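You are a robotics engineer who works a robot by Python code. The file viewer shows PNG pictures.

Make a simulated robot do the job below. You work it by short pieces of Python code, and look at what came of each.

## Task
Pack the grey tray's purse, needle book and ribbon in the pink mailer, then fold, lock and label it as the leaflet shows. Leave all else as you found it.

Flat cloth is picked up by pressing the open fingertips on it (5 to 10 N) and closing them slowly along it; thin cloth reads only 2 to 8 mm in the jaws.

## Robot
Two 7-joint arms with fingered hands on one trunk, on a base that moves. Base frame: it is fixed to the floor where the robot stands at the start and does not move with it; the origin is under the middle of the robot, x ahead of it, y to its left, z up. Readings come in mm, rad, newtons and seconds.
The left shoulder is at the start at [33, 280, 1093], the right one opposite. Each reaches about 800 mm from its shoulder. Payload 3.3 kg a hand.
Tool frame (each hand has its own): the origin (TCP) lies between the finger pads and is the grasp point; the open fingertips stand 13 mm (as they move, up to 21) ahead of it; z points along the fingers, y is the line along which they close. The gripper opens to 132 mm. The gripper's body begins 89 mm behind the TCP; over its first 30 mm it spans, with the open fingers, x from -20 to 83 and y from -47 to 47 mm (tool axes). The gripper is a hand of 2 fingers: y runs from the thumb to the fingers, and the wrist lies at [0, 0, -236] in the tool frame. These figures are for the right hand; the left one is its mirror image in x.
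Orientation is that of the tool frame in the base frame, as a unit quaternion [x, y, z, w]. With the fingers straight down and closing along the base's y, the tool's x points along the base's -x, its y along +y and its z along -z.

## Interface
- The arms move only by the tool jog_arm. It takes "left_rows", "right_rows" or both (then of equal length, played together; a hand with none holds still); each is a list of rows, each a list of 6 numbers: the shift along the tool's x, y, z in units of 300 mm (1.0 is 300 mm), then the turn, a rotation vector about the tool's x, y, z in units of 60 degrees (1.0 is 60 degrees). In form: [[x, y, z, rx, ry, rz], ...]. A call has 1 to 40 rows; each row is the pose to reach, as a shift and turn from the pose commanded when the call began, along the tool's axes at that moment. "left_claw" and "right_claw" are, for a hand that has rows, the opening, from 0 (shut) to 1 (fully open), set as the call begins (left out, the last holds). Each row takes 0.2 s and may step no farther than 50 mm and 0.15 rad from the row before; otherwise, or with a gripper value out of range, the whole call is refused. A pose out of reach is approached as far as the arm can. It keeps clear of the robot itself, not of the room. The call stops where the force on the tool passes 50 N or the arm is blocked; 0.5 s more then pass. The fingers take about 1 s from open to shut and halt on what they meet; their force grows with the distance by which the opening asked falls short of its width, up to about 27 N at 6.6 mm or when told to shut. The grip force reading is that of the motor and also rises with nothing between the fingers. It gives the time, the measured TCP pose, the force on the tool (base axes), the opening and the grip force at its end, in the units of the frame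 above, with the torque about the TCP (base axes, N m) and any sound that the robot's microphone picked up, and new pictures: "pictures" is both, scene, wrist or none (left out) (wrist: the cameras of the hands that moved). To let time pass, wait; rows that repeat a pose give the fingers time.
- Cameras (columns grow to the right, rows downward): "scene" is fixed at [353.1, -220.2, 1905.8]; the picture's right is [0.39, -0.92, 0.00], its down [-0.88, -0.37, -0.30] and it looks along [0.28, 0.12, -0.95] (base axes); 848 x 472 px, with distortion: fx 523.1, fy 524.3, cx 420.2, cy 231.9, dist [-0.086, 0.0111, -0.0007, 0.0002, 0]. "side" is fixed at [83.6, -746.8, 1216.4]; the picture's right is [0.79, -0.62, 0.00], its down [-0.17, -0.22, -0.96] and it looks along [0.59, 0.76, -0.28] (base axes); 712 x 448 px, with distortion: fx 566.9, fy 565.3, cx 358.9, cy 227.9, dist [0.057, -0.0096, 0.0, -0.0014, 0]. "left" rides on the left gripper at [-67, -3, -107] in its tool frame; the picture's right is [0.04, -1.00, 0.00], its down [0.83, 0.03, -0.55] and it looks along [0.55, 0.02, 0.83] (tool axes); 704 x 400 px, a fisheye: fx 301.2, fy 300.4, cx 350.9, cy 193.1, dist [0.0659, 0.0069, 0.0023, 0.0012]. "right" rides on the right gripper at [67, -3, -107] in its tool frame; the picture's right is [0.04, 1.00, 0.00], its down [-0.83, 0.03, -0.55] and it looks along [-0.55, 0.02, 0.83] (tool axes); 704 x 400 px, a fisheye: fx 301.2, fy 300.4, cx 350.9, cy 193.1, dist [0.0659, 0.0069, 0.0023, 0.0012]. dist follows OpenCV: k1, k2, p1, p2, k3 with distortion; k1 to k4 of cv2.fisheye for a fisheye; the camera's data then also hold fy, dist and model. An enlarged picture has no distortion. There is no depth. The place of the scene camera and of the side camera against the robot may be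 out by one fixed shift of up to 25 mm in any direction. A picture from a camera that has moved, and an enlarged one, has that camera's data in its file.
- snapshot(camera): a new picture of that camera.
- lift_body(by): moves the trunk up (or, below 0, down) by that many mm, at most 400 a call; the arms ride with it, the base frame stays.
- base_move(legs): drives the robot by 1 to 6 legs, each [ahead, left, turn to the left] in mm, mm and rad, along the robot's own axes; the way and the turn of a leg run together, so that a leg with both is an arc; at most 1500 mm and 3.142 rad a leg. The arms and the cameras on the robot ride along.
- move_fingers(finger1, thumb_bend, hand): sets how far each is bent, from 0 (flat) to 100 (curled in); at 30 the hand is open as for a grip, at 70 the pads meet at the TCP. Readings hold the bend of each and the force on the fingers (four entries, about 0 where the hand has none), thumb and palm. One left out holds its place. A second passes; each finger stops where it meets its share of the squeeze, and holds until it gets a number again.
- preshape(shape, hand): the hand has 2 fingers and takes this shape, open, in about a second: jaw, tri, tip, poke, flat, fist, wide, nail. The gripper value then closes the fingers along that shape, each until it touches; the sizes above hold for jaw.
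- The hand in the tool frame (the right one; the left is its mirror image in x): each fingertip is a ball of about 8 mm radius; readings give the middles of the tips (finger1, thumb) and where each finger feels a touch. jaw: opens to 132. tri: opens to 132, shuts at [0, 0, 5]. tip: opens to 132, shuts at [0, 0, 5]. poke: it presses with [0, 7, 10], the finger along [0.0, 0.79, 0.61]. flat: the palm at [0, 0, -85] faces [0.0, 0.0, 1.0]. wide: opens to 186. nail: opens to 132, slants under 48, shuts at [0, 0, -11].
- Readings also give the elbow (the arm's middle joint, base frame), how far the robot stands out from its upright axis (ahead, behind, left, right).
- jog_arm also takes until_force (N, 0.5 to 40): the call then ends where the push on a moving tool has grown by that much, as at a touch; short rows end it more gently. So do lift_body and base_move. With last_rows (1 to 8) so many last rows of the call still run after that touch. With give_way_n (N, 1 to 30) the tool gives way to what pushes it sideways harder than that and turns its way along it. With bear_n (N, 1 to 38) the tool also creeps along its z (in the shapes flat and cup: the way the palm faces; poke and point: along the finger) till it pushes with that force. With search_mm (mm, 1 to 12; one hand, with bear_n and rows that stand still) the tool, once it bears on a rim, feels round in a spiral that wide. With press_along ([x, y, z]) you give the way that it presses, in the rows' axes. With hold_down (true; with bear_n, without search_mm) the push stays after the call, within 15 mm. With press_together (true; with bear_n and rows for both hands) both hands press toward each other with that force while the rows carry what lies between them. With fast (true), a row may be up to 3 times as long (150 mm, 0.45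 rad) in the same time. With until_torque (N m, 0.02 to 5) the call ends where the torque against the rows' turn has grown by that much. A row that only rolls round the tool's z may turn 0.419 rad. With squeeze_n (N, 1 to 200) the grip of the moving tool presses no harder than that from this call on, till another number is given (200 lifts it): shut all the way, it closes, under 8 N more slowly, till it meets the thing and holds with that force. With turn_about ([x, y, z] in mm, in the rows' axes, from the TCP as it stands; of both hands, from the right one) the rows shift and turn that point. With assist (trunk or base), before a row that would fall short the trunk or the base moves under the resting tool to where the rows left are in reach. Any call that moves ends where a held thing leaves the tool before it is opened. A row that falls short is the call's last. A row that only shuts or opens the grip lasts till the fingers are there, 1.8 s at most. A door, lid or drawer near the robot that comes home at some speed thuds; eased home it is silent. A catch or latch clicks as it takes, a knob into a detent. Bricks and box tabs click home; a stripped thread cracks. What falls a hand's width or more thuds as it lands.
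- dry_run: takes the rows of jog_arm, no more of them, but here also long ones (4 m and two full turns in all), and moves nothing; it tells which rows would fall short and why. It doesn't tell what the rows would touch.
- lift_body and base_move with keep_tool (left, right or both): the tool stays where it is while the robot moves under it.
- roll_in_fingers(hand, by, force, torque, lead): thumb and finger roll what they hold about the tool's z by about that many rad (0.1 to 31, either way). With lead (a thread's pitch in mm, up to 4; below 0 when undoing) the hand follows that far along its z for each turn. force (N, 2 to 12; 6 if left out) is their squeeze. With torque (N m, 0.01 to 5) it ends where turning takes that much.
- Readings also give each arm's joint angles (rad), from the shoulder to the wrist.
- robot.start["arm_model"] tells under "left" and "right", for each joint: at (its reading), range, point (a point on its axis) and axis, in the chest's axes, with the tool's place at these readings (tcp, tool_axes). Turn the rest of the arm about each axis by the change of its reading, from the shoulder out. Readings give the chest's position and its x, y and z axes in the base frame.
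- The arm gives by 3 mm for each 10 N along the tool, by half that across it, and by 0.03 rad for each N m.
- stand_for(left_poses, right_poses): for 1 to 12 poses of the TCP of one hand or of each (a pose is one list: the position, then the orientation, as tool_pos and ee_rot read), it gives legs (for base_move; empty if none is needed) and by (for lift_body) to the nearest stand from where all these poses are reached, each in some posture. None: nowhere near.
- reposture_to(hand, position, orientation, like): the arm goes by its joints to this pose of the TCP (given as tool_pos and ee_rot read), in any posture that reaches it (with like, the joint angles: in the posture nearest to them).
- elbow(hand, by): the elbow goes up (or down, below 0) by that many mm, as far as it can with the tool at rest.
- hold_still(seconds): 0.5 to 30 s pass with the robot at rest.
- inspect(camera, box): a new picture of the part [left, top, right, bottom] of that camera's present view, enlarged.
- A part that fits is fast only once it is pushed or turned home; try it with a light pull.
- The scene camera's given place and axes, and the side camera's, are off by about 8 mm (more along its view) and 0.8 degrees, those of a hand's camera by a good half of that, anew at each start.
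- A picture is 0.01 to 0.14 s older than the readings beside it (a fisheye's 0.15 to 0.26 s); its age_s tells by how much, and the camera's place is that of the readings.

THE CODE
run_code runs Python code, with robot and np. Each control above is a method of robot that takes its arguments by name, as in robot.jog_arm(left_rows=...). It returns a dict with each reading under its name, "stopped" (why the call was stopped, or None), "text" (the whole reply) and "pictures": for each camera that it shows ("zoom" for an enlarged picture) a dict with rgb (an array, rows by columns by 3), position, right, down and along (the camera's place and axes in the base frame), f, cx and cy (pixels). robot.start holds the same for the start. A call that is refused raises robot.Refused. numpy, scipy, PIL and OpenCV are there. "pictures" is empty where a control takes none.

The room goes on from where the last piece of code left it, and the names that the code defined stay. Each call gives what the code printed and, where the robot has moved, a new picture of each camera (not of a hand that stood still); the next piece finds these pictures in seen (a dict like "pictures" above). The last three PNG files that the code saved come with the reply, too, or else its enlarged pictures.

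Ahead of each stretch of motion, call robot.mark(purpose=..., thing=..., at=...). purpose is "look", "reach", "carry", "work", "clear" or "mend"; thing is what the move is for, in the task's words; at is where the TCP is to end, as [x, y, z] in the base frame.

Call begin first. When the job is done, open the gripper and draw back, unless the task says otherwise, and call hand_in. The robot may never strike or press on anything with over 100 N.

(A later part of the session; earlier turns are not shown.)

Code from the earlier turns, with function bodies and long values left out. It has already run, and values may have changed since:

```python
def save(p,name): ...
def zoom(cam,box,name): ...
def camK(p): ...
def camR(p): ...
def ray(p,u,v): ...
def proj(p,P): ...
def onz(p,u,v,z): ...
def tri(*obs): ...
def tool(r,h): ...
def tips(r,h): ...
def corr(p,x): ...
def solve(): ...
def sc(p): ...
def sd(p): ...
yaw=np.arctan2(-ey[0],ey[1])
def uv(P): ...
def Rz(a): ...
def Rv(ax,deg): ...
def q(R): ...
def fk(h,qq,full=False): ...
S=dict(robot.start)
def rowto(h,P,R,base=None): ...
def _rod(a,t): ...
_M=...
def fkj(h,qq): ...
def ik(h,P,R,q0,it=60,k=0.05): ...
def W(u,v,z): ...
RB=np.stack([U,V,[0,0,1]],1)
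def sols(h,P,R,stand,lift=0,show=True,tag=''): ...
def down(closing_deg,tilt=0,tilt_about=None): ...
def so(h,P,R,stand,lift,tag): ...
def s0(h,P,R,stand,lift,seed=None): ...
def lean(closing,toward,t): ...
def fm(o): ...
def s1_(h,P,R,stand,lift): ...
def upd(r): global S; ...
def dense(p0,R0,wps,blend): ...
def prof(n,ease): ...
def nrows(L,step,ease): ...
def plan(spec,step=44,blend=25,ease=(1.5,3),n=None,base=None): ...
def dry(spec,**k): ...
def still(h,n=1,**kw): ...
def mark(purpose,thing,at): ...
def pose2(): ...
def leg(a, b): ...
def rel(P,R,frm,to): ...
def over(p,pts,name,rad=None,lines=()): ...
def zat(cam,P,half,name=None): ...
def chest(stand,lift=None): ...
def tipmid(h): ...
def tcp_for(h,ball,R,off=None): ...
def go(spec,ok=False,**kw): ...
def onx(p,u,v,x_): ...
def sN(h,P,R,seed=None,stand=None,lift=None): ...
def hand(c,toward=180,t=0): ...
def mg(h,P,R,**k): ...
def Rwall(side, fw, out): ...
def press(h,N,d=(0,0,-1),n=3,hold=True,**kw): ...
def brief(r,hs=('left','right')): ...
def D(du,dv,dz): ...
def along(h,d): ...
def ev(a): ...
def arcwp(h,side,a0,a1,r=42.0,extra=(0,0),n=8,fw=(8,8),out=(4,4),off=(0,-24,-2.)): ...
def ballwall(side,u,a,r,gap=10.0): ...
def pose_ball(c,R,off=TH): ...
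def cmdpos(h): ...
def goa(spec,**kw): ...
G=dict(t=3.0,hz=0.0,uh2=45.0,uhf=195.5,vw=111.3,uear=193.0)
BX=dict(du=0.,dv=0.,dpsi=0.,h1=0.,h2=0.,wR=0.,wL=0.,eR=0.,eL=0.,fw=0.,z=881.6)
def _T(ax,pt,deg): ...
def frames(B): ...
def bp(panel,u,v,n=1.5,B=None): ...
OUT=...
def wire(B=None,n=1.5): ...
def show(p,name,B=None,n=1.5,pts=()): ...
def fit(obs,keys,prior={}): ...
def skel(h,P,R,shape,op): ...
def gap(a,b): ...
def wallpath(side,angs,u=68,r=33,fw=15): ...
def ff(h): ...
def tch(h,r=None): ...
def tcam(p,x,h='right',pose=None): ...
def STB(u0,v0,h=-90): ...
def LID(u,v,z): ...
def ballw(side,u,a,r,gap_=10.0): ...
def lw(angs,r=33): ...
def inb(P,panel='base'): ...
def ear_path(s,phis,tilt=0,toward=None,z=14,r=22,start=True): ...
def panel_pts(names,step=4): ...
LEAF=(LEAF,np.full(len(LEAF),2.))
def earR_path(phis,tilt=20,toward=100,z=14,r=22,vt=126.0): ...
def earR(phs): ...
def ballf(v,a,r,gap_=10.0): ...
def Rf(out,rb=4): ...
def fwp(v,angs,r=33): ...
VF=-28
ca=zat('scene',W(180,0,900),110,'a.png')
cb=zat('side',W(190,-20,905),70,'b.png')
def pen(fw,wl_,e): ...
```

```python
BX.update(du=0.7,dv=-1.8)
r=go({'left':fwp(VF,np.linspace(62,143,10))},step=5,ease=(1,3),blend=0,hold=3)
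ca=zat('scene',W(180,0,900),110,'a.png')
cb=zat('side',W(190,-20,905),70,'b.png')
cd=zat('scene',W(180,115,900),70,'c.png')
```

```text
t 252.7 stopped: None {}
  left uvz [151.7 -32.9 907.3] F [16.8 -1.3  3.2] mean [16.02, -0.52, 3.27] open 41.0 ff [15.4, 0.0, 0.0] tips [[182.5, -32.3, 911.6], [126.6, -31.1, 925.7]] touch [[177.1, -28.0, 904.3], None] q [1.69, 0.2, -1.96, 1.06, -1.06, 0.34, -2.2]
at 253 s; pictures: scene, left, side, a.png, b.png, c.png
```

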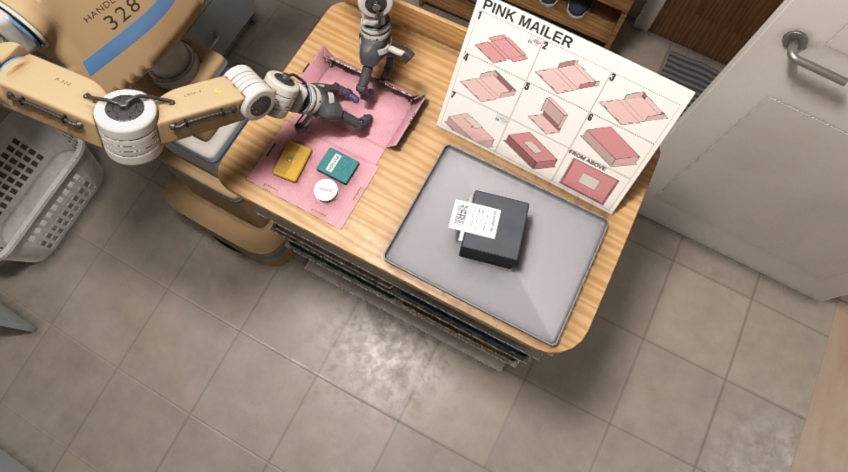

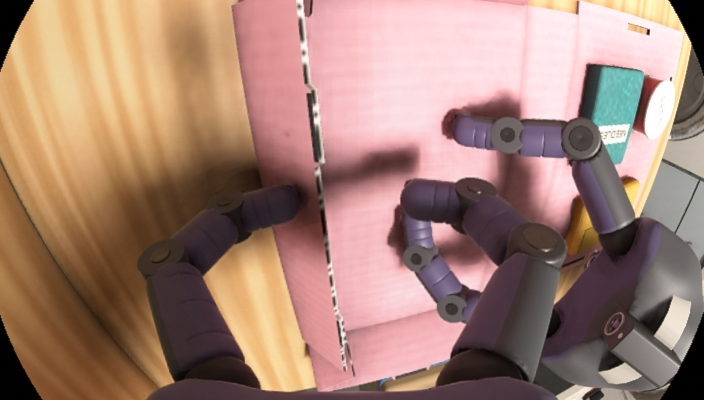

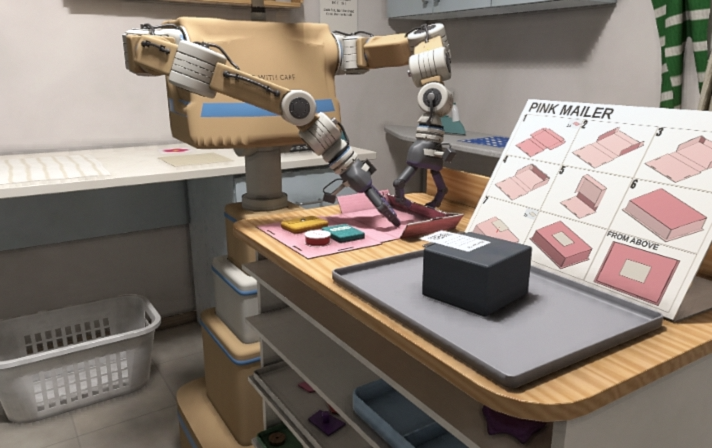

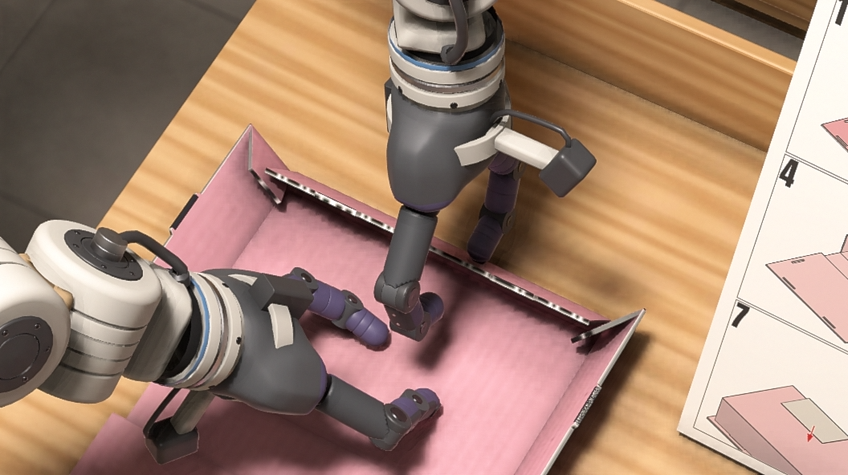

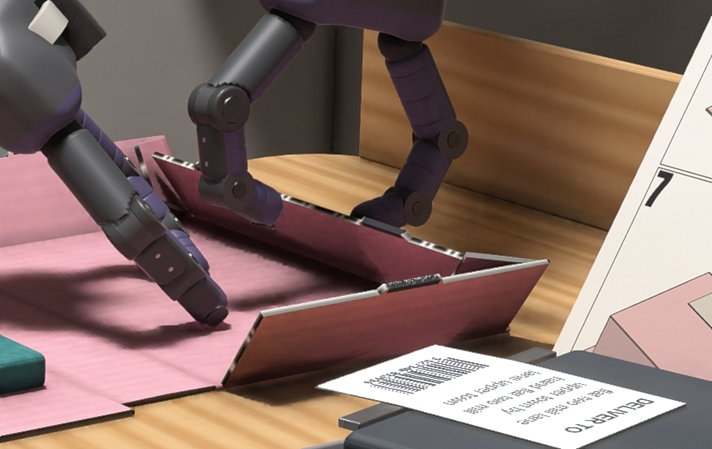

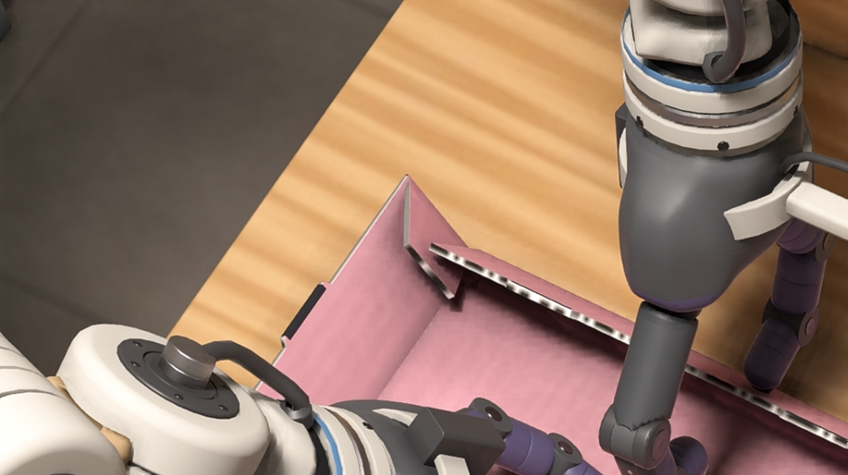

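```python
r=upd(robot.hold_still(seconds=5.0)); brief(r,['left'])
r=goa({'left':fwp(VF,np.linspace(120,56,8))},step=7,ease=(1,2),blend=0,hold=2)
ca=zat('scene',W(180,0,900),110,'a.png')
cb=zat('side',W(190,-20,905),70,'b.png')
```

```text
t 257.7 stopped: None {}
  left uvz [151.6 -32.9 907.8] F [16.3  0.8  3.8] mean [17.03, -0.32, 4.33] open 39.8 ff [15.7, 0.0, 0.0] tips [[181.5, -32.4, 912.5], [126.5, -31.1, 926.2]] touch [[176.4, -27.9, 904.3], None] q [1.69, 0.2, -1.96, 1.06, -1.06, 0.34, -2.2]
t 260.9 stopped: None {}
  left uvz [188.7 -32.7 891.7] F [-0.2 -0.4  0.4] mean [-0.03, -0.2, 0.0] open 39.4 ff [0.0, 0.1, 0.0] tips [[218.5, -32.7, 899.6], [161.3, -31.0, 906.4]]  q [1.7, 0.17, -2.05, 1.02, -1.11, 0.33, -2.23]
at 261 s; pictures: scene, left, side, a.png, b.png
```

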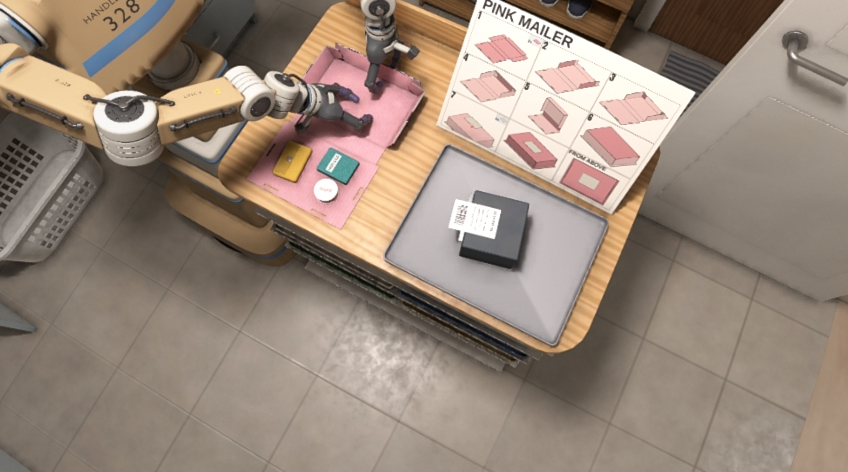

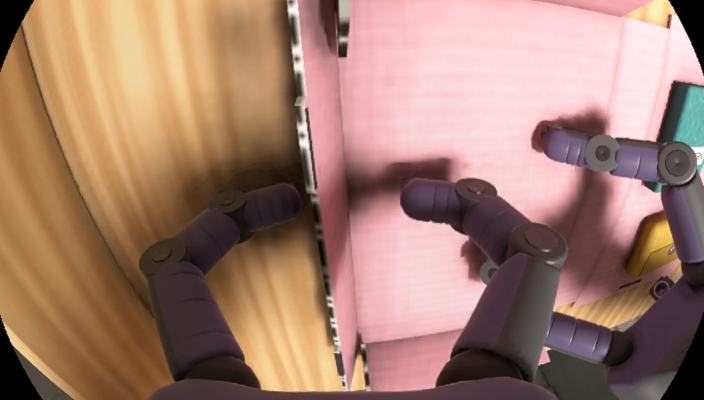

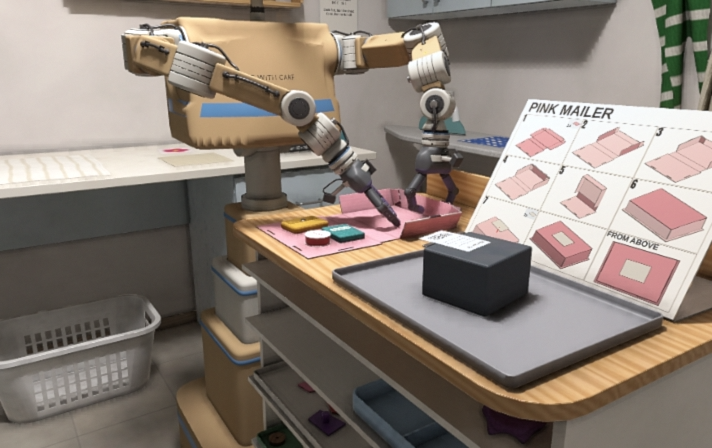

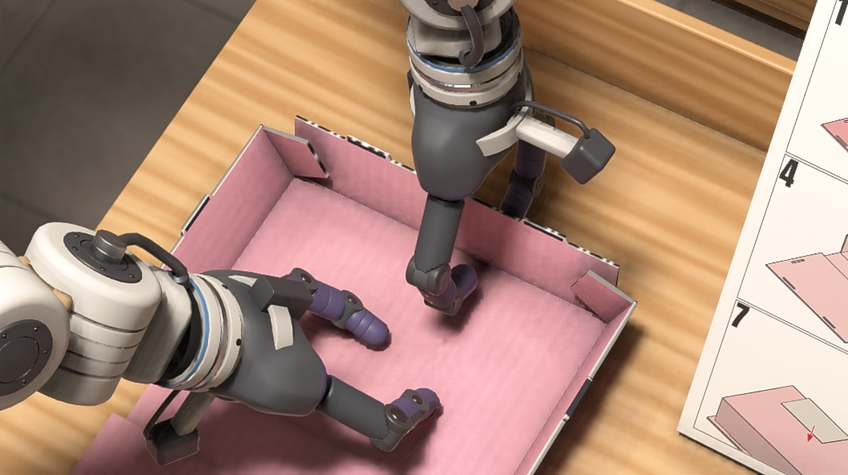

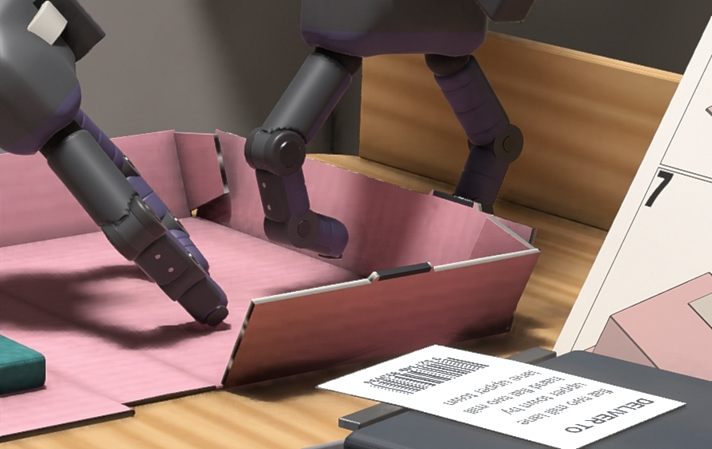

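```python
fit([(ca,(296,117),('front',239,110.7,0)),(ca,(618,267),('front',239,-110.7,0)),(cb,(217,131),('front',239,110.7,0)),(ca,(261,125),('wL',193,153.8,0)),(ca,(635,304),('wR',193,-153.8,0)),(cb,(539,250),('wR',193,-153.8,0)),(ca,(114,412),('base',0,119.7,1.5))],['fw','wL','wR','du','dv'])
def wallgap(P_,R_,name,ang):
    old=BX[name]; BX[name]=ang; pts=panel_pts([name]); BX[name]=old
    # the panel's points lie on its inner face; the board is 3 thick
    return gap(skel('left',P_,R_,'nail',39),(pts[0],pts[1]*2))[0]
RpR=hand(BX['dpsi'],90,22); RpL=hand(BX['dpsi'],90,0)
def mid(u,v,z,R): return pose_ball(LID(u,v,883.4+z),R,np.array([0,0,-10.5]))
Rs=skel('right',*tool(S,'right'),'jaw',46)
for v_ in(-160,-155,-130,-126,-122): w=mid(135,v_,22,RpR); print('R',v_,wallgap(*w,'wR',65.5),wallgap(*w,'wR',98),gap(skel('left',*w,'nail',39),LEAF)[0],gap(skel('left',*w,'nail',39),Rs)[0],fm(sN('left',*w)))
for v_ in(146,124,120,116): w=mid(135,v_,25,RpL); print('L',v_,wallgap(*w,'wL',69.6),wallgap(*w,'wL',98),gap(skel('left',*w,'nail',39),Rs)[0],fm(sN('left',*w)))
```

```text
{'fw': 74.9, 'wL': 68.2, 'wR': 65.3, 'du': -1.0, 'dv': -1.7} res mm [-0.4, -0.2, 0.3, 0.5, 0.4, -0.4, -0.1, 0.3, 0.0, -1.1, 0.1, 1.0, -0.4, 0.5]
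R -160 6.7 28.7 10.2 82.7 -0.31(-2.0)
R -155 2.2 24.0 15.2 77.9 -0.26(-2.0)
R -130 -12.1 1.5 40.1 53.7 0.06(-2.1)
R -126 -12.7 -2.2 44.1 49.8 0.16(-2.1)
R -122 -11.9 -5.6 48.1 45.9 0.19(-2.2)
L 146 5.6 26.8 52.0 0.43(-1.4)
L 124 -13.1 5.0 46.3 0.42(-1.5)
L 120 -11.7 1.1 45.8 0.42(-1.5)
L 116 -8.3 -2.8 44.1 0.42(-1.6)
at 261 s; pictures: none, as the robot has not moved
```

```python
print(G); print(OUT)
brief(S)
p1=zat('scene',LID(60,0,890),120,'a.png'); p2=zat('side',LID(60,0,890),150,'b.png'); save(robot.snapshot(camera='scene')['pictures']['scene'],'c.png')
```

```text
{'t': 3.0, 'hz': 0.0, 'uh2': 45.0, 'uhf': 195.5, 'vw': 111.3, 'uear': 193.0}
{'base': [(0, 119.7), (-160.6, 119.7), (-160.6, -119.7), (0, -119.7), (0, 119.7)], 'spine': [(0, 110.5), (45, 110.5), (45, -110.5), (0, -110.5)], 'lid': [(45, 111.3), (195.5, 111.3), (195.5, -111.3), (45, -111.3)], 'front': [(195.5, 110.7), (239, 110.7), (239, 76), (242.3, 73.3), (242.3, 47.3), (239, 44.5), (239, -44.5), (242.3, -47.3), (242.3, -73.3), (239, -76), (239, -110.7), (195.5, -110.7)], 'wL': [(47.5, 111.3), (47.5, 153.8), (104, 153.8), (106.5, 157.3), (133.5, 157.3), (136, 153.8), (193, 153.8), (193, 111.3)], 'eL': [(193, 153.8), (224.4, 146), (224.4, 117.7), (193, 113.3)], 'wR': [(47.5, -111.3), (47.5, -153.8), (104, -153.8), (106.5, -157.3), (133.5, -157.3), (136, -153.8), (193, -153.8), (193, -111.3)], 'eR': [(193, -153.8), (224.4, -146), (224.4, -117.7), (193, -113.3)]}
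t 260.9 stopped: None {'cut short': 'leg 2'}
  left uvz [188.7 -32.7 891.7] F [-0.2 -0.4  0.4] mean [-0.03, -0.2, 0.0] open 39.4 ff [0.0, 0.1, 0.0] tips [[218.5, -32.7, 899.6], [161.3, -31.0, 906.4]] touch [[213.7, -27.7, 891.7], None] q [1.7, 0.17, -2.05, 1.02, -1.11, 0.33, -2.23]
  right uvz [ 98.5 -18.6 894.3] F [-4.2 -0.8 29.3] mean [-2.82, -0.1, 29.64] open 46.6 ff [8.6, 20.8, 0.1] tips [[112.4, 2.7, 892.6], [84.8, -46.3, 892.8]] touch [[113.1, -1.2, 881.8], [85.1, -50.9, 882.8]] q [1.51, 0.0, -1.94, 1.24, -0.5, -0.11, 0.16]
at 261 s; pictures: a.png, b.png, c.png
```

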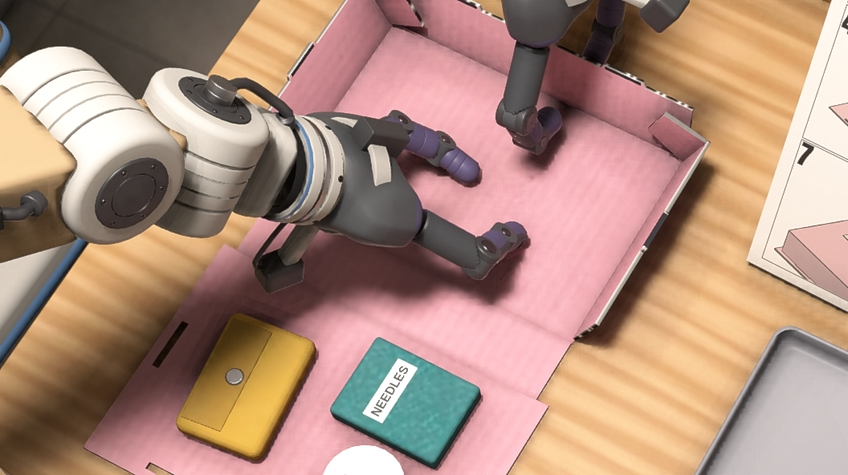

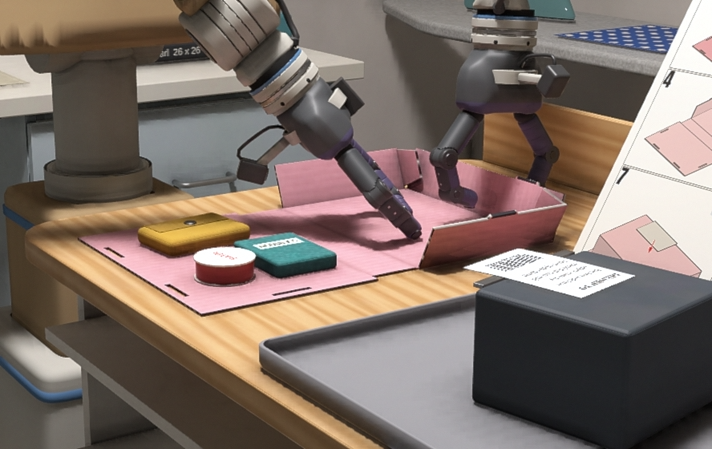

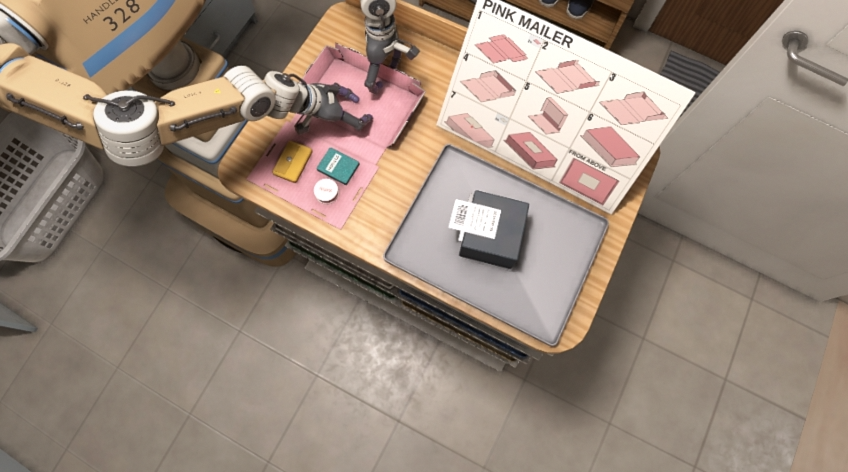

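```python
def pinchpt(h1,h2,ul=120,n=30,wl=90):
    B=dict(BX); B.update(h1=h1,h2=h2); return bp('lid',ul,111.3,n,B)
dp=BX['dpsi']
for su,sv in [(-500,0),(-500,30),(-520,0)]:
  for lift in (0,60,130):
    st=STB(su,sv,0); k=dict(stand=st,lift=lift); out=[]
    for t in (25,35):
        R=hand(90+dp,180,t); out.append('Rpush%d '%t+mg('right',LID(120,-85,916),R,**k))
        R=hand(-90+dp,180,t); out.append('Lpush%d '%t+mg('left',LID(120,115,916),R,**k))
    out.append('Rhold '+mg('right',LID(-95,-50,896),hand(90+dp,180,45),**k))
    for h1,h2,t in[(45,0,45),(90,0,65),(90,45,75)]:
        out.append(f'L{h1},{h2} '+mg('left',pinchpt(h1,h2),hand(-90+dp,180,t),**k))
    for c in(0,180):
        out.append(f'V{c} '+mg('right',LID(-106,-40,1025),hand(c+dp,180,5),**k)+' '+mg('right',LID(-145,-40,918),hand(c+dp,180,45),**k))
    print(su,sv,lift,' | '.join(out))
```

```text
-500 0 0 Rpush25 0.18(-0.3) | Lpush25 0.14(1.0) | Rpush35 0.29(1.1) | Lpush35 0.38(1.0) | Rhold 0.11(2.4) | L45,0 0.39(1.5) | L90,0 0.23(2.4) | L90,45 -0.01(0.1) | V0 0.15(-2.9) 0.03(-2.2) | V180 0.21(-0.1) 0.03(1.0)
-500 0 60 Rpush25 0.21(-0.3) | Lpush25 0.27(-0.2) | Rpush35 0.32(1.0) | Lpush35 0.40(1.0) | Rhold 0.05(2.4) | L45,0 0.39(1.5) | L90,0 0.10(2.6) | L90,45 0.11(-2.6) | V0 0.14(-2.9) -0.05(-2.1) | V180 0.26(0.0) -0.05(1.0)
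-500 0 130 Rpush25 0.23(-0.4) | Lpush25 0.29(-0.3) | Rpush35 0.38(0.3) | Lpush35 0.43(0.4) | Rhold 0.03(2.4) | L45,0 0.40(1.4) | L90,0 0.29(0.1) | L90,45 0.32(-2.1) | V0 0.13(-2.9) 0.03(1.6) | V180 0.28(0.1) -0.17(1.0)
-500 30 0 Rpush25 0.17(1.0) | Lpush25 0.16(-0.5) | Rpush35 0.40(1.1) | Lpush35 0.27(1.0) | Rhold 0.18(2.4) | L45,0 0.37(1.5) | L90,0 0.16(2.4) | L90,45 -0.22(0.1) | V0 0.10(-2.9) 0.09(-2.1) | V180 0.31(-0.1) 0.09(1.0)
-500 30 60 Rpush25 0.29(-0.1) | Lpush25 0.19(-0.4) | Rpush35 0.42(1.0) | Lpush35 0.29(1.0) | Rhold 0.11(2.5) | L45,0 0.37(1.5) | L90,0 0.05(2.5) | L90,45 0.02(0.4) | V0 0.10(-2.9) 0.00(-2.0) | V180 0.36(0.0) 0.00(1.1)
-500 30 130 Rpush25 0.31(-0.1) | Lpush25 0.20(-0.5) | Rpush35 0.43(0.9) | Lpush35 0.36(0.3) | Rhold 0.09(2.4) | L45,0 0.38(1.4) | L90,0 0.26(0.2) | L90,45 0.24(-2.1) | V0 0.10(-2.9) 0.03(1.6) | V180 0.38(0.1) -0.11(1.1)
-520 0 0 Rpush25 0.14(-0.8) | Lpush25 0.20(-0.7) | Rpush35 0.24(0.3) | Lpush35 0.30(0.9) | Rhold 0.15(2.3) | L45,0 0.39(1.4) | L90,0 0.25(2.2) | L90,45 0.07(0.1) | V0 0.14(2.8) 0.07(-2.2) | V180 0.15(-0.1) 0.07(0.9)
-520 0 60 Rpush25 0.15(-0.8) | Lpush25 0.22(-0.7) | Rpush35 0.30(0.3) | Lpush35 0.33(0.9) | Rhold 0.10(2.3) | L45,0 0.40(1.4) | L90,0 0.16(2.4) | L90,45 0.13(-2.5) | V0 0.11(-2.9) 0.00(-2.2) | V180 0.22(-0.0) 0.00(1.0)
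-520 0 130 Rpush25 0.12(-1.0) | Lpush25 0.21(-0.8) | Rpush35 0.31(0.1) | Lpush35 0.39(0.2) | Rhold 0.10(2.2) | L45,0 0.43(1.3) | L90,0 0.36(0.1) | L90,45 0.33(-2.1) | V0 0.10(-2.9) -0.07(-2.2) | V180 0.25(0.0) -0.07(0.9)
at 261 s; pictures: none, as the robot has not moved
```

```python
print(np.round(_M['right'][5],2).tolist()); print(np.round(_M['left'][5],2).tolist())
def full(h,P,R,**k):
    o=max((sN(h,P,R,seed=[1.6,0.1,-1.8,1.2,-1.0,0,j],**k) for j in(-1.5,0,1.5)),key=lambda o:o[1]); return np.round(o[0],2).tolist(),round(o[1],2)
for su,sv,lift in [(-500,20,130),(-560,20,130),(-560,20,0),(-600,20,60),(-600,20,-60)]:
    k=dict(stand=STB(su,sv,0),lift=lift); print(su,sv,lift)
    print('  Rpush45',full('right',LID(120,-85,916),hand(90+dp,180,45),**k))
    print('  Lpush45',full('left',LID(120,115,916),hand(-90+dp,180,45),**k))
    print('  Rhold',full('right',LID(-95,-50,896),hand(90+dp,180,45),**k))
    print('  L90,45',full('left',pinchpt(90,45),hand(-90+dp,180,75),**k))
    for v_ in(-40,-80):
      for t in (25,45): print('  V180',v_,t,full('right',LID(-145,v_,918),hand(180+dp,180,t),**k))
```

```text
[[-1.15, 2.97], [-0.4, 2.57], [-2.57, 2.57], [0.03, 2.51], [-1.47, 1.47], [-2.01, 2.01], [-3.0, 3.0]]
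[[-1.15, 2.97], [-0.4, 2.57], [-2.57, 2.57], [0.03, 2.51], [-1.47, 1.47], [-2.01, 2.01], [-3.0, 3.0]]
-500 20 130
  Rpush45 ([1.15, 0.16, -1.14, 1.16, -0.8, -1.02, 0.28], np.float64(0.56))
  Lpush45 ([1.16, 0.11, -1.16, 1.11, -0.77, -1.02, 0.24], np.float64(0.51))
  Rhold ([1.8, -0.33, -2.25, 1.96, -1.36, -0.67, 2.42], np.float64(0.07))
  L90,45 ([-0.08, -0.14, -0.94, 2.05, 1.09, -0.42, -2.14], np.float64(0.27))
  V180 -40 25 ([1.98, -0.18, -2.07, 2.03, -1.14, -0.24, 0.6], np.float64(0.22))
  V180 -40 45 ([1.89, -0.4, -2.15, 2.13, -1.47, -0.57, 1.06], np.float64(-0.13))
  V180 -80 25 ([2.0, -0.07, -2.12, 2.15, -1.11, -0.31, 0.6], np.float64(0.33))
  V180 -80 45 ([1.91, -0.4, -2.24, 2.27, -1.47, -0.62, 1.21], np.float64(-0.07))
-560 20 130
  Rpush45 ([1.24, -0.01, -1.13, 0.67, -0.57, -0.79, -0.04], np.float64(0.39))
  Lpush45 ([1.24, -0.08, -1.09, 0.58, -0.51, -0.79, -0.15], np.float64(0.32))
  Rhold ([0.65, 0.14, -0.91, 1.81, -0.8, -1.62, 0.16], np.float64(0.38))
  L90,45 ([0.17, -0.09, -0.93, 1.86, 1.1, -0.56, -1.96], np.float64(0.32))
  V180 -40 25 ([1.91, -0.1, -2.07, 1.79, -1.11, -0.21, 0.3], np.float64(0.31))
  V180 -40 45 ([1.88, -0.32, -2.2, 1.95, -1.32, -0.6, 0.79], np.float64(0.08))
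  V180 -80 25 ([1.93, 0.03, -2.11, 1.92, -1.08, -0.26, 0.29], np.float64(0.38))
  V180 -80 45 ([1.9, -0.24, -2.27, 2.08, -1.3, -0.67, 0.83], np.float64(0.16))
-560 20 0
  Rpush45 ([1.53, -0.02, -1.09, 0.68, -0.99, -0.8, 0.24], np.float64(0.39))
  Lpush45 ([1.52, -0.07, -1.04, 0.61, -0.93, -0.83, 0.13], np.float64(0.33))
  Rhold ([2.2, -0.12, -2.1, 1.95, -1.15, -0.35, 2.06], np.float64(0.28))
  L90,45 ([1.32, 0.37, -1.59, 2.17, -0.06, -1.8, 0.06], np.float64(0.21))
  V180 -40 25 ([2.32, -0.05, -2.01, 1.85, -1.06, 0.17, 0.31], np.float64(0.35))
  V180 -40 45 ([2.37, -0.22, -2.04, 2.11, -1.17, -0.24, 0.72], np.float64(0.18))
  V180 -80 25 ([2.33, 0.08, -2.04, 1.97, -1.05, 0.12, 0.29], np.float64(0.42))
  V180 -80 45 ([2.39, -0.11, -2.09, 2.24, -1.14, -0.3, 0.73], np.float64(0.27))
-600 20 60
  Rpush45 ([1.33, -0.25, -0.46, 0.28, -0.05, -0.86, -1.01], np.float64(0.15))
  Lpush45 ([1.3, -0.27, -0.45, 0.33, 0.01, -0.9, -1.07], np.float64(-0.08))
  Rhold ([1.9, -0.07, -2.09, 1.72, -1.16, -0.53, 1.81], np.float64(0.31))
  L90,45 ([1.52, 0.26, -2.15, 1.93, 0.64, -1.62, -0.09], np.float64(0.39))
  V180 -40 25 ([2.08, -0.06, -2.05, 1.67, -1.08, 0.01, 0.16], np.float64(0.34))
  V180 -40 45 ([2.08, -0.2, -2.12, 1.92, -1.2, -0.43, 0.55], np.float64(0.21))
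  V180 -80 25 ([2.11, 0.06, -2.09, 1.79, -1.06, -0.03, 0.14], np.float64(0.41))
  V180 -80 45 ([2.1, -0.09, -2.17, 2.05, -1.17, -0.5, 0.55], np.float64(0.3))
-600 20 -60
  Rpush45 ([1.52, -0.24, -0.36, 0.36, -0.14, -1.11, -1.01], np.float64(0.16))
  Lpush45 ([1.56, -0.31, -0.3, 0.25, 0.0, -1.06, -1.16], np.float64(-0.05))
  Rhold ([2.28, -0.05, -2.06, 1.78, -1.11, -0.19, 1.81], np.float64(0.36))
  L90,45 ([1.01, 0.19, -0.86, 2.05, -0.72, -1.75, -0.0], np.float64(0.26))
  V180 -40 25 ([2.4, -0.05, -2.04, 1.6, -1.07, 0.36, 0.09], np.float64(0.35))
  V180 -40 45 ([2.44, -0.1, -2.02, 1.94, -1.12, -0.09, 0.44], np.float64(0.31))
  V180 -80 25 ([2.42, 0.07, -2.06, 1.72, -1.06, 0.32, 0.07], np.float64(0.4))
  V180 -80 45 ([2.46, 0.03, -2.05, 2.07, -1.1, -0.15, 0.42], np.float64(0.36))
at 261 s; pictures: none, as the robot has not moved
```

```python
def chain(h,poses,seed,**k):
    out=[];qq=seed
    for P_,R_ in poses:
        qq,m=sN(h,P_,R_,seed=qq,**k); out.append((round(m,2),np.round(qq,1).tolist()))
    return out
UL=95
Lpath=[(LID(-40,120,1010),hand(-90+dp,180,45)),(LID(UL,115,916),hand(-90+dp,180,45))]+[(pinchpt(a,b,UL),hand(-90+dp,180,t)) for a,b,t in[(25,12,48),(45,12,52),(70,12,58),(90,12,62),(90,30,66),(90,45,70)]]
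Rpath=[(LID(-40,-100,1010),hand(90+dp,180,45)),(LID(UL,-85,916),hand(90+dp,180,45)),(LID(0,-60,950),hand(90+dp,180,45)),(LID(-95,-50,896),hand(90+dp,180,45)),(LID(-190,-60,960),hand(110+dp,180,45)),(LID(-190,-60,1040),hand(150+dp,180,25)),(LID(-106,-60,1025),hand(180+dp,180,5)),(LID(-145,-60,918),hand(180+dp,180,30))]
for su,sv,lift in[(-550,20,130),(-550,20,60),(-550,0,130)]:
    k=dict(stand=STB(su,sv,0),lift=lift); print(su,sv,lift)
    for o in chain('left',Lpath,S['left_joint angles'][:6]+[0],**k): print('  L',o)
    for o in chain('right',Rpath,S['right_joint angles'],**k): print('  R',o)
print(tool(S,'left')[1]@RB if False else '', np.round(RB.T@tool(S,'left')[1],2), np.round(RB.T@tool(S,'right')[1],2))
```

```text
-550 20 130
  L (np.float64(0.35), [2.0, 0.0, -2.1, 1.8, -1.1, -0.4, 1.8])
  L (np.float64(0.38), [1.5, -0.0, -1.9, 0.9, -0.8, -0.5, 0.8])
  L (np.float64(0.49), [1.6, 0.1, -1.7, 1.2, -1.0, -0.7, 1.0])
  L (np.float64(0.38), [1.6, 0.1, -1.7, 1.4, -1.1, -0.8, 1.2])
  L (np.float64(0.25), [1.7, 0.0, -2.0, 1.7, -1.2, -0.9, 1.7])
  L (np.float64(0.12), [1.8, -0.2, -2.3, 1.8, -1.3, -0.9, 2.2])
  L (np.float64(0.0), [1.8, -0.3, -2.4, 1.8, -1.5, -1.0, 2.4])
  L (np.float64(-0.09), [1.7, -0.4, -2.5, 1.7, -1.5, -1.0, 2.6])
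  R (np.float64(0.35), [2.1, 0.1, -2.1, 1.9, -1.1, -0.5, 1.8])
  R (np.float64(0.44), [1.5, 0.0, -1.9, 1.0, -0.8, -0.5, 0.9])
  R (np.float64(0.34), [1.7, 0.0, -1.9, 1.5, -1.1, -0.6, 1.4])
  R (np.float64(0.21), [1.7, -0.2, -2.2, 1.8, -1.3, -0.7, 2.0])
  R (np.float64(0.0), [2.1, -0.4, -2.1, 2.3, -1.5, -0.5, 2.4])
  R (np.float64(0.38), [2.4, -0.0, -2.0, 2.1, -1.0, 0.1, 1.1])
  R (np.float64(0.33), [2.2, -0.1, -2.2, 1.3, -1.1, 0.6, -0.1])
  R (np.float64(0.31), [1.9, -0.1, -2.1, 2.0, -1.1, -0.4, 0.5])
-550 20 60
  L (np.float64(0.37), [2.3, 0.1, -2.1, 1.8, -1.1, -0.2, 1.7])
  L (np.float64(0.39), [1.7, -0.0, -1.9, 1.0, -0.9, -0.4, 1.0])
  L (np.float64(0.41), [1.8, 0.1, -1.9, 1.3, -1.1, -0.5, 1.2])
  L (np.float64(0.37), [1.9, 0.1, -2.0, 1.5, -1.1, -0.5, 1.4])
  L (np.float64(0.3), [2.0, -0.0, -2.1, 1.8, -1.2, -0.7, 1.8])
  L (np.float64(0.19), [2.1, -0.2, -2.2, 1.9, -1.3, -0.7, 2.2])
  L (np.float64(0.08), [2.1, -0.3, -2.3, 2.0, -1.4, -0.8, 2.4])
  L (np.float64(-0.05), [2.0, -0.4, -2.4, 1.9, -1.5, -0.8, 2.6])
  R (np.float64(0.37), [2.3, 0.1, -2.1, 1.9, -1.1, -0.3, 1.7])
  R (np.float64(0.44), [1.7, 0.0, -1.9, 1.1, -0.9, -0.4, 1.0])
  R (np.float64(0.36), [2.0, 0.0, -2.0, 1.6, -1.1, -0.4, 1.6])
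  R (np.float64(0.22), [2.0, -0.2, -2.2, 1.9, -1.2, -0.5, 2.1])
  R (np.float64(0.08), [2.4, -0.3, -2.0, 2.4, -1.2, -0.3, 2.3])
  R (np.float64(0.4), [2.6, 0.1, -1.9, 2.1, -1.1, 0.3, 1.0])
  R (np.float64(0.28), [2.3, -0.1, -2.2, 1.3, -1.1, 0.8, -0.2])
  R (np.float64(0.34), [2.2, -0.1, -2.1, 2.0, -1.1, -0.1, 0.5])
-550 0 130
  L (np.float64(0.36), [2.0, 0.1, -2.1, 1.9, -1.1, -0.5, 1.7])
  L (np.float64(0.45), [1.5, 0.0, -1.9, 1.0, -0.8, -0.5, 0.8])
  L (np.float64(0.52), [1.6, 0.2, -1.8, 1.3, -1.0, -0.7, 1.0])
  L (np.float64(0.41), [1.6, 0.2, -1.8, 1.5, -1.1, -0.8, 1.2])
  L (np.float64(0.27), [1.7, 0.1, -2.0, 1.7, -1.2, -0.9, 1.7])
  L (np.float64(0.13), [1.8, -0.1, -2.3, 1.9, -1.3, -0.9, 2.2])
  L (np.float64(0.0), [1.8, -0.3, -2.4, 1.9, -1.5, -1.0, 2.5])
  L (np.float64(-0.08), [1.7, -0.4, -2.6, 1.8, -1.5, -1.0, 2.6])
  R (np.float64(0.35), [2.1, 0.0, -2.1, 1.8, -1.1, -0.4, 1.8])
  R (np.float64(0.37), [1.5, -0.0, -1.9, 0.9, -0.8, -0.5, 0.9])
  R (np.float64(0.32), [1.7, -0.0, -1.9, 1.4, -1.1, -0.6, 1.4])
  R (np.float64(0.19), [1.7, -0.2, -2.1, 1.7, -1.3, -0.7, 2.0])
  R (np.float64(-0.04), [2.0, -0.4, -2.0, 2.2, -1.5, -0.4, 2.3])
  R (np.float64(0.33), [2.4, -0.1, -1.9, 2.1, -1.1, 0.1, 1.1])
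  R (np.float64(0.26), [2.2, -0.1, -2.2, 1.3, -1.1, 0.6, -0.1])
  R (np.float64(0.25), [1.9, -0.1, -2.1, 1.9, -1.1, -0.3, 0.5])
 [[ 0.   1.  -0.1]
 [ 1.  -0.  -0.1]
 [-0.1 -0.1 -1. ]] [[-0.7  0.5  0.6]
 [ 0.4  0.9 -0.3]
 [-0.7 -0.  -0.8]]
at 261 s; pictures: none, as the robot has not moved
```

```python
for su,sv,lift in[(-550,20,130),(-550,20,60),(-580,20,60),(-580,20,0)]:
    k=dict(stand=STB(su,sv,0),lift=lift); print(su,sv,lift)
    for seed in ([1.0,0.16,-1.1,1.8,-0.7,-1.4,0.2],S['left_joint angles'][:6]+[0]):
        ch=chain('left',Lpath,seed,**k); print('  ',[float(o[0]) for o in ch],ch[0][1],ch[1][1],ch[-1][1])
    ch=chain('right',Rpath,S['right_joint angles'],**k); print('  R',[float(o[0]) for o in ch])
    ch=chain('right',Rpath,[1.0,0.16,-1.1,1.8,-0.7,-1.4,0.2],**k); print('  R2',[float(o[0]) for o in ch],ch[-1][1])
```

```text
-550 20 130
   [0.2, 0.42, 0.48, 0.56, 0.52, 0.46, 0.43, 0.39] [0.7, -0.0, -0.6, 1.9, -0.4, -1.8, -0.6] [1.0, 0.0, -0.8, 1.0, -0.4, -1.1, -0.4] [1.3, 0.3, -2.0, 1.9, -0.3, -1.6, 0.7]
   [0.35, 0.38, 0.49, 0.38, 0.25, 0.12, 0.0, -0.09] [2.0, 0.0, -2.1, 1.8, -1.1, -0.4, 1.8] [1.5, -0.0, -1.9, 0.9, -0.8, -0.5, 0.8] [1.7, -0.4, -2.5, 1.7, -1.5, -1.0, 2.6]
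  R [0.35, 0.44, 0.34, 0.21, 0.0, 0.38, 0.33, 0.31]
  R2 [0.2, 0.45, 0.46, 0.37, -0.24, -1.69, -3.62, 0.06] [0.5, 0.1, -0.9, 2.0, 0.0, -2.0, -2.3]
-550 20 60
   [0.04, 0.34, 0.37, 0.43, 0.37, 0.33, 0.33, 0.33] [0.8, -0.1, -0.6, 1.9, -0.1, -2.0, -0.9] [1.0, -0.1, -0.6, 1.2, -0.2, -1.3, -0.8] [1.3, 0.4, -1.7, 2.0, -0.2, -1.7, 0.3]
   [0.37, 0.39, 0.41, 0.37, 0.3, 0.19, 0.08, -0.05] [2.3, 0.1, -2.1, 1.8, -1.1, -0.2, 1.7] [1.7, -0.0, -1.9, 1.0, -0.9, -0.4, 1.0] [2.0, -0.4, -2.4, 1.9, -1.5, -0.8, 2.6]
  R [0.37, 0.44, 0.36, 0.22, 0.08, 0.4, 0.28, 0.34]
  R2 [0.03, 0.35, 0.29, 0.18, -0.56, -2.06, -1.35, -0.74] [0.5, 0.2, -0.9, 2.1, 0.3, -2.0, -2.4]
-580 20 60
   [0.13, 0.31, 0.37, 0.42, 0.46, 0.42, 0.43, 0.43] [0.9, -0.1, -0.5, 1.8, -0.2, -1.9, -0.9] [1.1, -0.1, -0.6, 0.9, -0.3, -1.2, -0.7] [1.3, 0.4, -1.6, 1.9, -0.2, -1.6, 0.3]
   [0.37, 0.29, 0.43, 0.39, 0.33, 0.24, 0.15, 0.04] [2.2, 0.1, -2.1, 1.7, -1.1, -0.2, 1.6] [1.7, -0.1, -1.9, 0.7, -0.9, -0.3, 0.8] [1.9, -0.3, -2.3, 1.8, -1.4, -0.9, 2.4]
  R [0.38, 0.35, 0.36, 0.29, 0.15, 0.41, 0.19, 0.37]
  R2 [0.11, 0.34, 0.34, 0.26, -0.91, -2.57, -5.12, -1.65] [0.4, 0.2, -0.7, 2.1, 0.1, -2.0, -2.4]
-580 20 0
   [0.01, 0.25, 0.29, 0.33, 0.33, 0.3, 0.33, 0.36] [1.0, -0.1, -0.5, 1.7, 0.1, -2.0, -1.1] [1.1, -0.1, -0.5, 1.0, -0.2, -1.3, -0.9] [1.2, 0.4, -1.4, 2.0, -0.1, -1.7, -0.1]
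   [0.37, 0.27, 0.4, 0.38, 0.35, 0.29, 0.21, 0.12] [2.3, 0.1, -2.0, 1.6, -1.1, -0.1, 1.5] [1.8, -0.1, -2.0, 0.7, -1.0, -0.1, 0.9] [2.1, -0.2, -2.3, 1.9, -1.3, -0.8, 2.3]
  R [0.38, 0.34, 0.37, 0.31, 0.26, 0.33, 0.03, 0.4]
  R2 [-0.03, 0.27, 0.25, 0.1, -1.08, -2.9, -5.3, -0.63] [0.5, -0.4, -0.2, 1.9, -0.8, -2.0, -2.3]
at 261 s; pictures: none, as the robot has not moved
```

```python
pl,Rl=tool(S,'left'); pr,Rr_=tool(S,'right')
cur=pose2(); print(cur, uv(np.r_[cur[:2],0]))
Rcar=hand(0,90,45)
spec={'left':[(pl+D(0,0,65),Rl),(W(150,-5,1005),Rl)],'right':[(pr+D(-10,5,50),Rr_),(W(-85,-15,1000),Rcar)]}
r=dry(spec); print([k for k in r.keys()])
mark('clear','pink mailer',W(150,-5,1005))
r=go(spec,right_claw=74/132)
A1=STB(-170,505,-90);A2=STB(-505,170,0);A3=STB(-560,20,0)
legs=[leg(tuple(pose2()),(A1[0],A1[1],pose2()[2])),leg(A1,A2),leg(A2,A3)]; print(legs)
```

```text
[816.2 627.4  -1.7] [ 16.8 477.8   0. ]
12 rows: ['every row is in reach', 'left fingertips at the last pose, as now bent (base frame): [[938.0, 133.0, 1013.0], [882.0, 139.0, 1020.0]]']
['stopped', 'text', 'every row is in reach', 'left fingertips at the last pose, as now bent (base frame)', 'right fingertips at the last pose, as now bent (base frame)', 'pictures']
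t 263.7 stopped: None {}
  left uvz [ 150.2   -4.8 1004. ] F [0.1 0.6 0.3]  open 39.4 ff [0.0, 0.0, 0.1] tips [[180.1, -4.8, 1011.8], [122.9, -3.1, 1018.8]]  q [1.98, 0.15, -2.01, 1.25, -1.21, 0.46, -2.02]
  right uvz [-84.3 -16.6 987. ] F [0.1 0.  0.1]  open 73.5 ff [0.0, 0.0, 0.0] tips [[-40.6, -20.4, 982.9], [-129.0, -20.3, 983.9]]  q [1.83, 0.1, -1.89, 1.83, -1.34, -0.6, 1.73]
[[-24.94613305792511, -187.1003591454295, 0.0], [-7.573662591287612e-14, -526.2167694762903, 1.5707963267948966], [-54.99999999999997, -150.00000000000003, 0.0]]
at 264 s; pictures: scene, right, left, side
```

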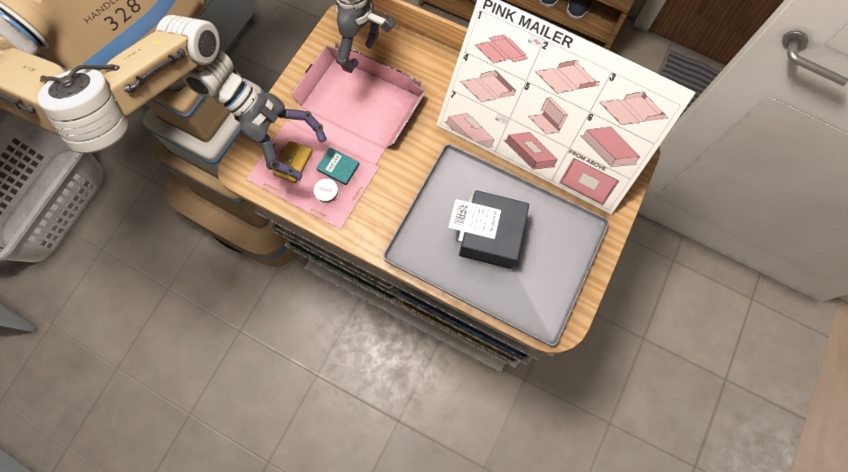

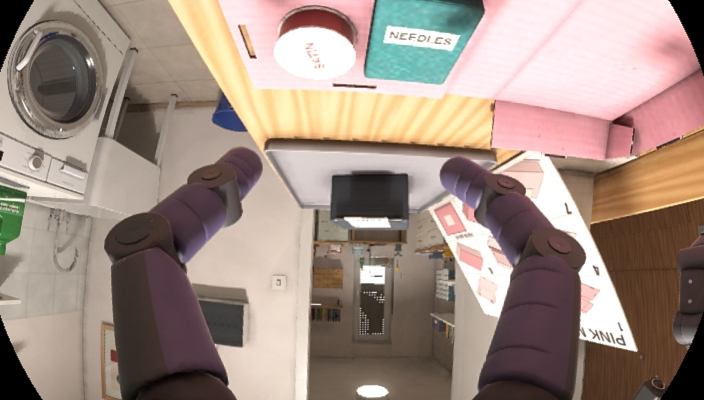

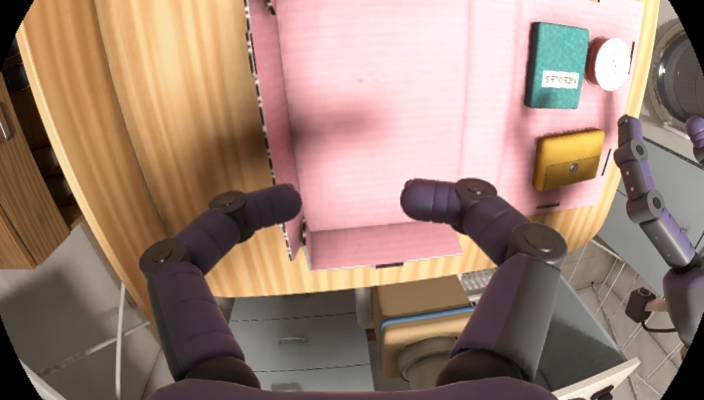

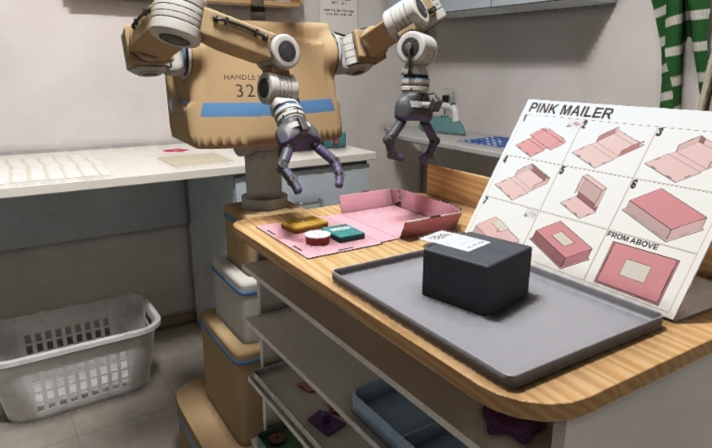

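```python
mark('reach','side walls of the pink mailer',LID(UL,115,916))
r=upd(robot.base_move(legs=legs)); brief(r)
cur=pose2(); print(uv(np.r_[cur[:2],0]), np.degrees(cur[2]-yaw))
pa=zat('scene',LID(120,0,890),100,'a.png'); pb=zat('side',LID(120,0,890),100,'b.png')
show(pa,'a.png'); show(pb,'b.png')
```

```text
t 270.5 stopped: None {'cut short': 'leg 2'}
  left uvz [ -79.6  162.7 1004.8] F [ 0.7 -0.5 -0.4]  open 39.3 ff [0.1, 0.0, 0.0] tips [[-79.7, 192.5, 1012.7], [-81.4, 135.3, 1019.5]]  q [1.98, 0.16, -2.01, 1.25, -1.21, 0.46, -2.02]
  right uvz [-71.3 -73.6 987.8] F [ 0.3 -0.4 -0.5]  open 73.5 ff [0.0, 0.1, 0.0] tips [[-67.5, -29.9, 983.7], [-67.5, -118.3, 984.7]]  q [1.83, 0.09, -1.89, 1.83, -1.34, -0.6, 1.74]
[-566.4   30.9    0. ] -0.9755298519589038
at 270 s; pictures: scene, right, left, side, a.png, b.png
```

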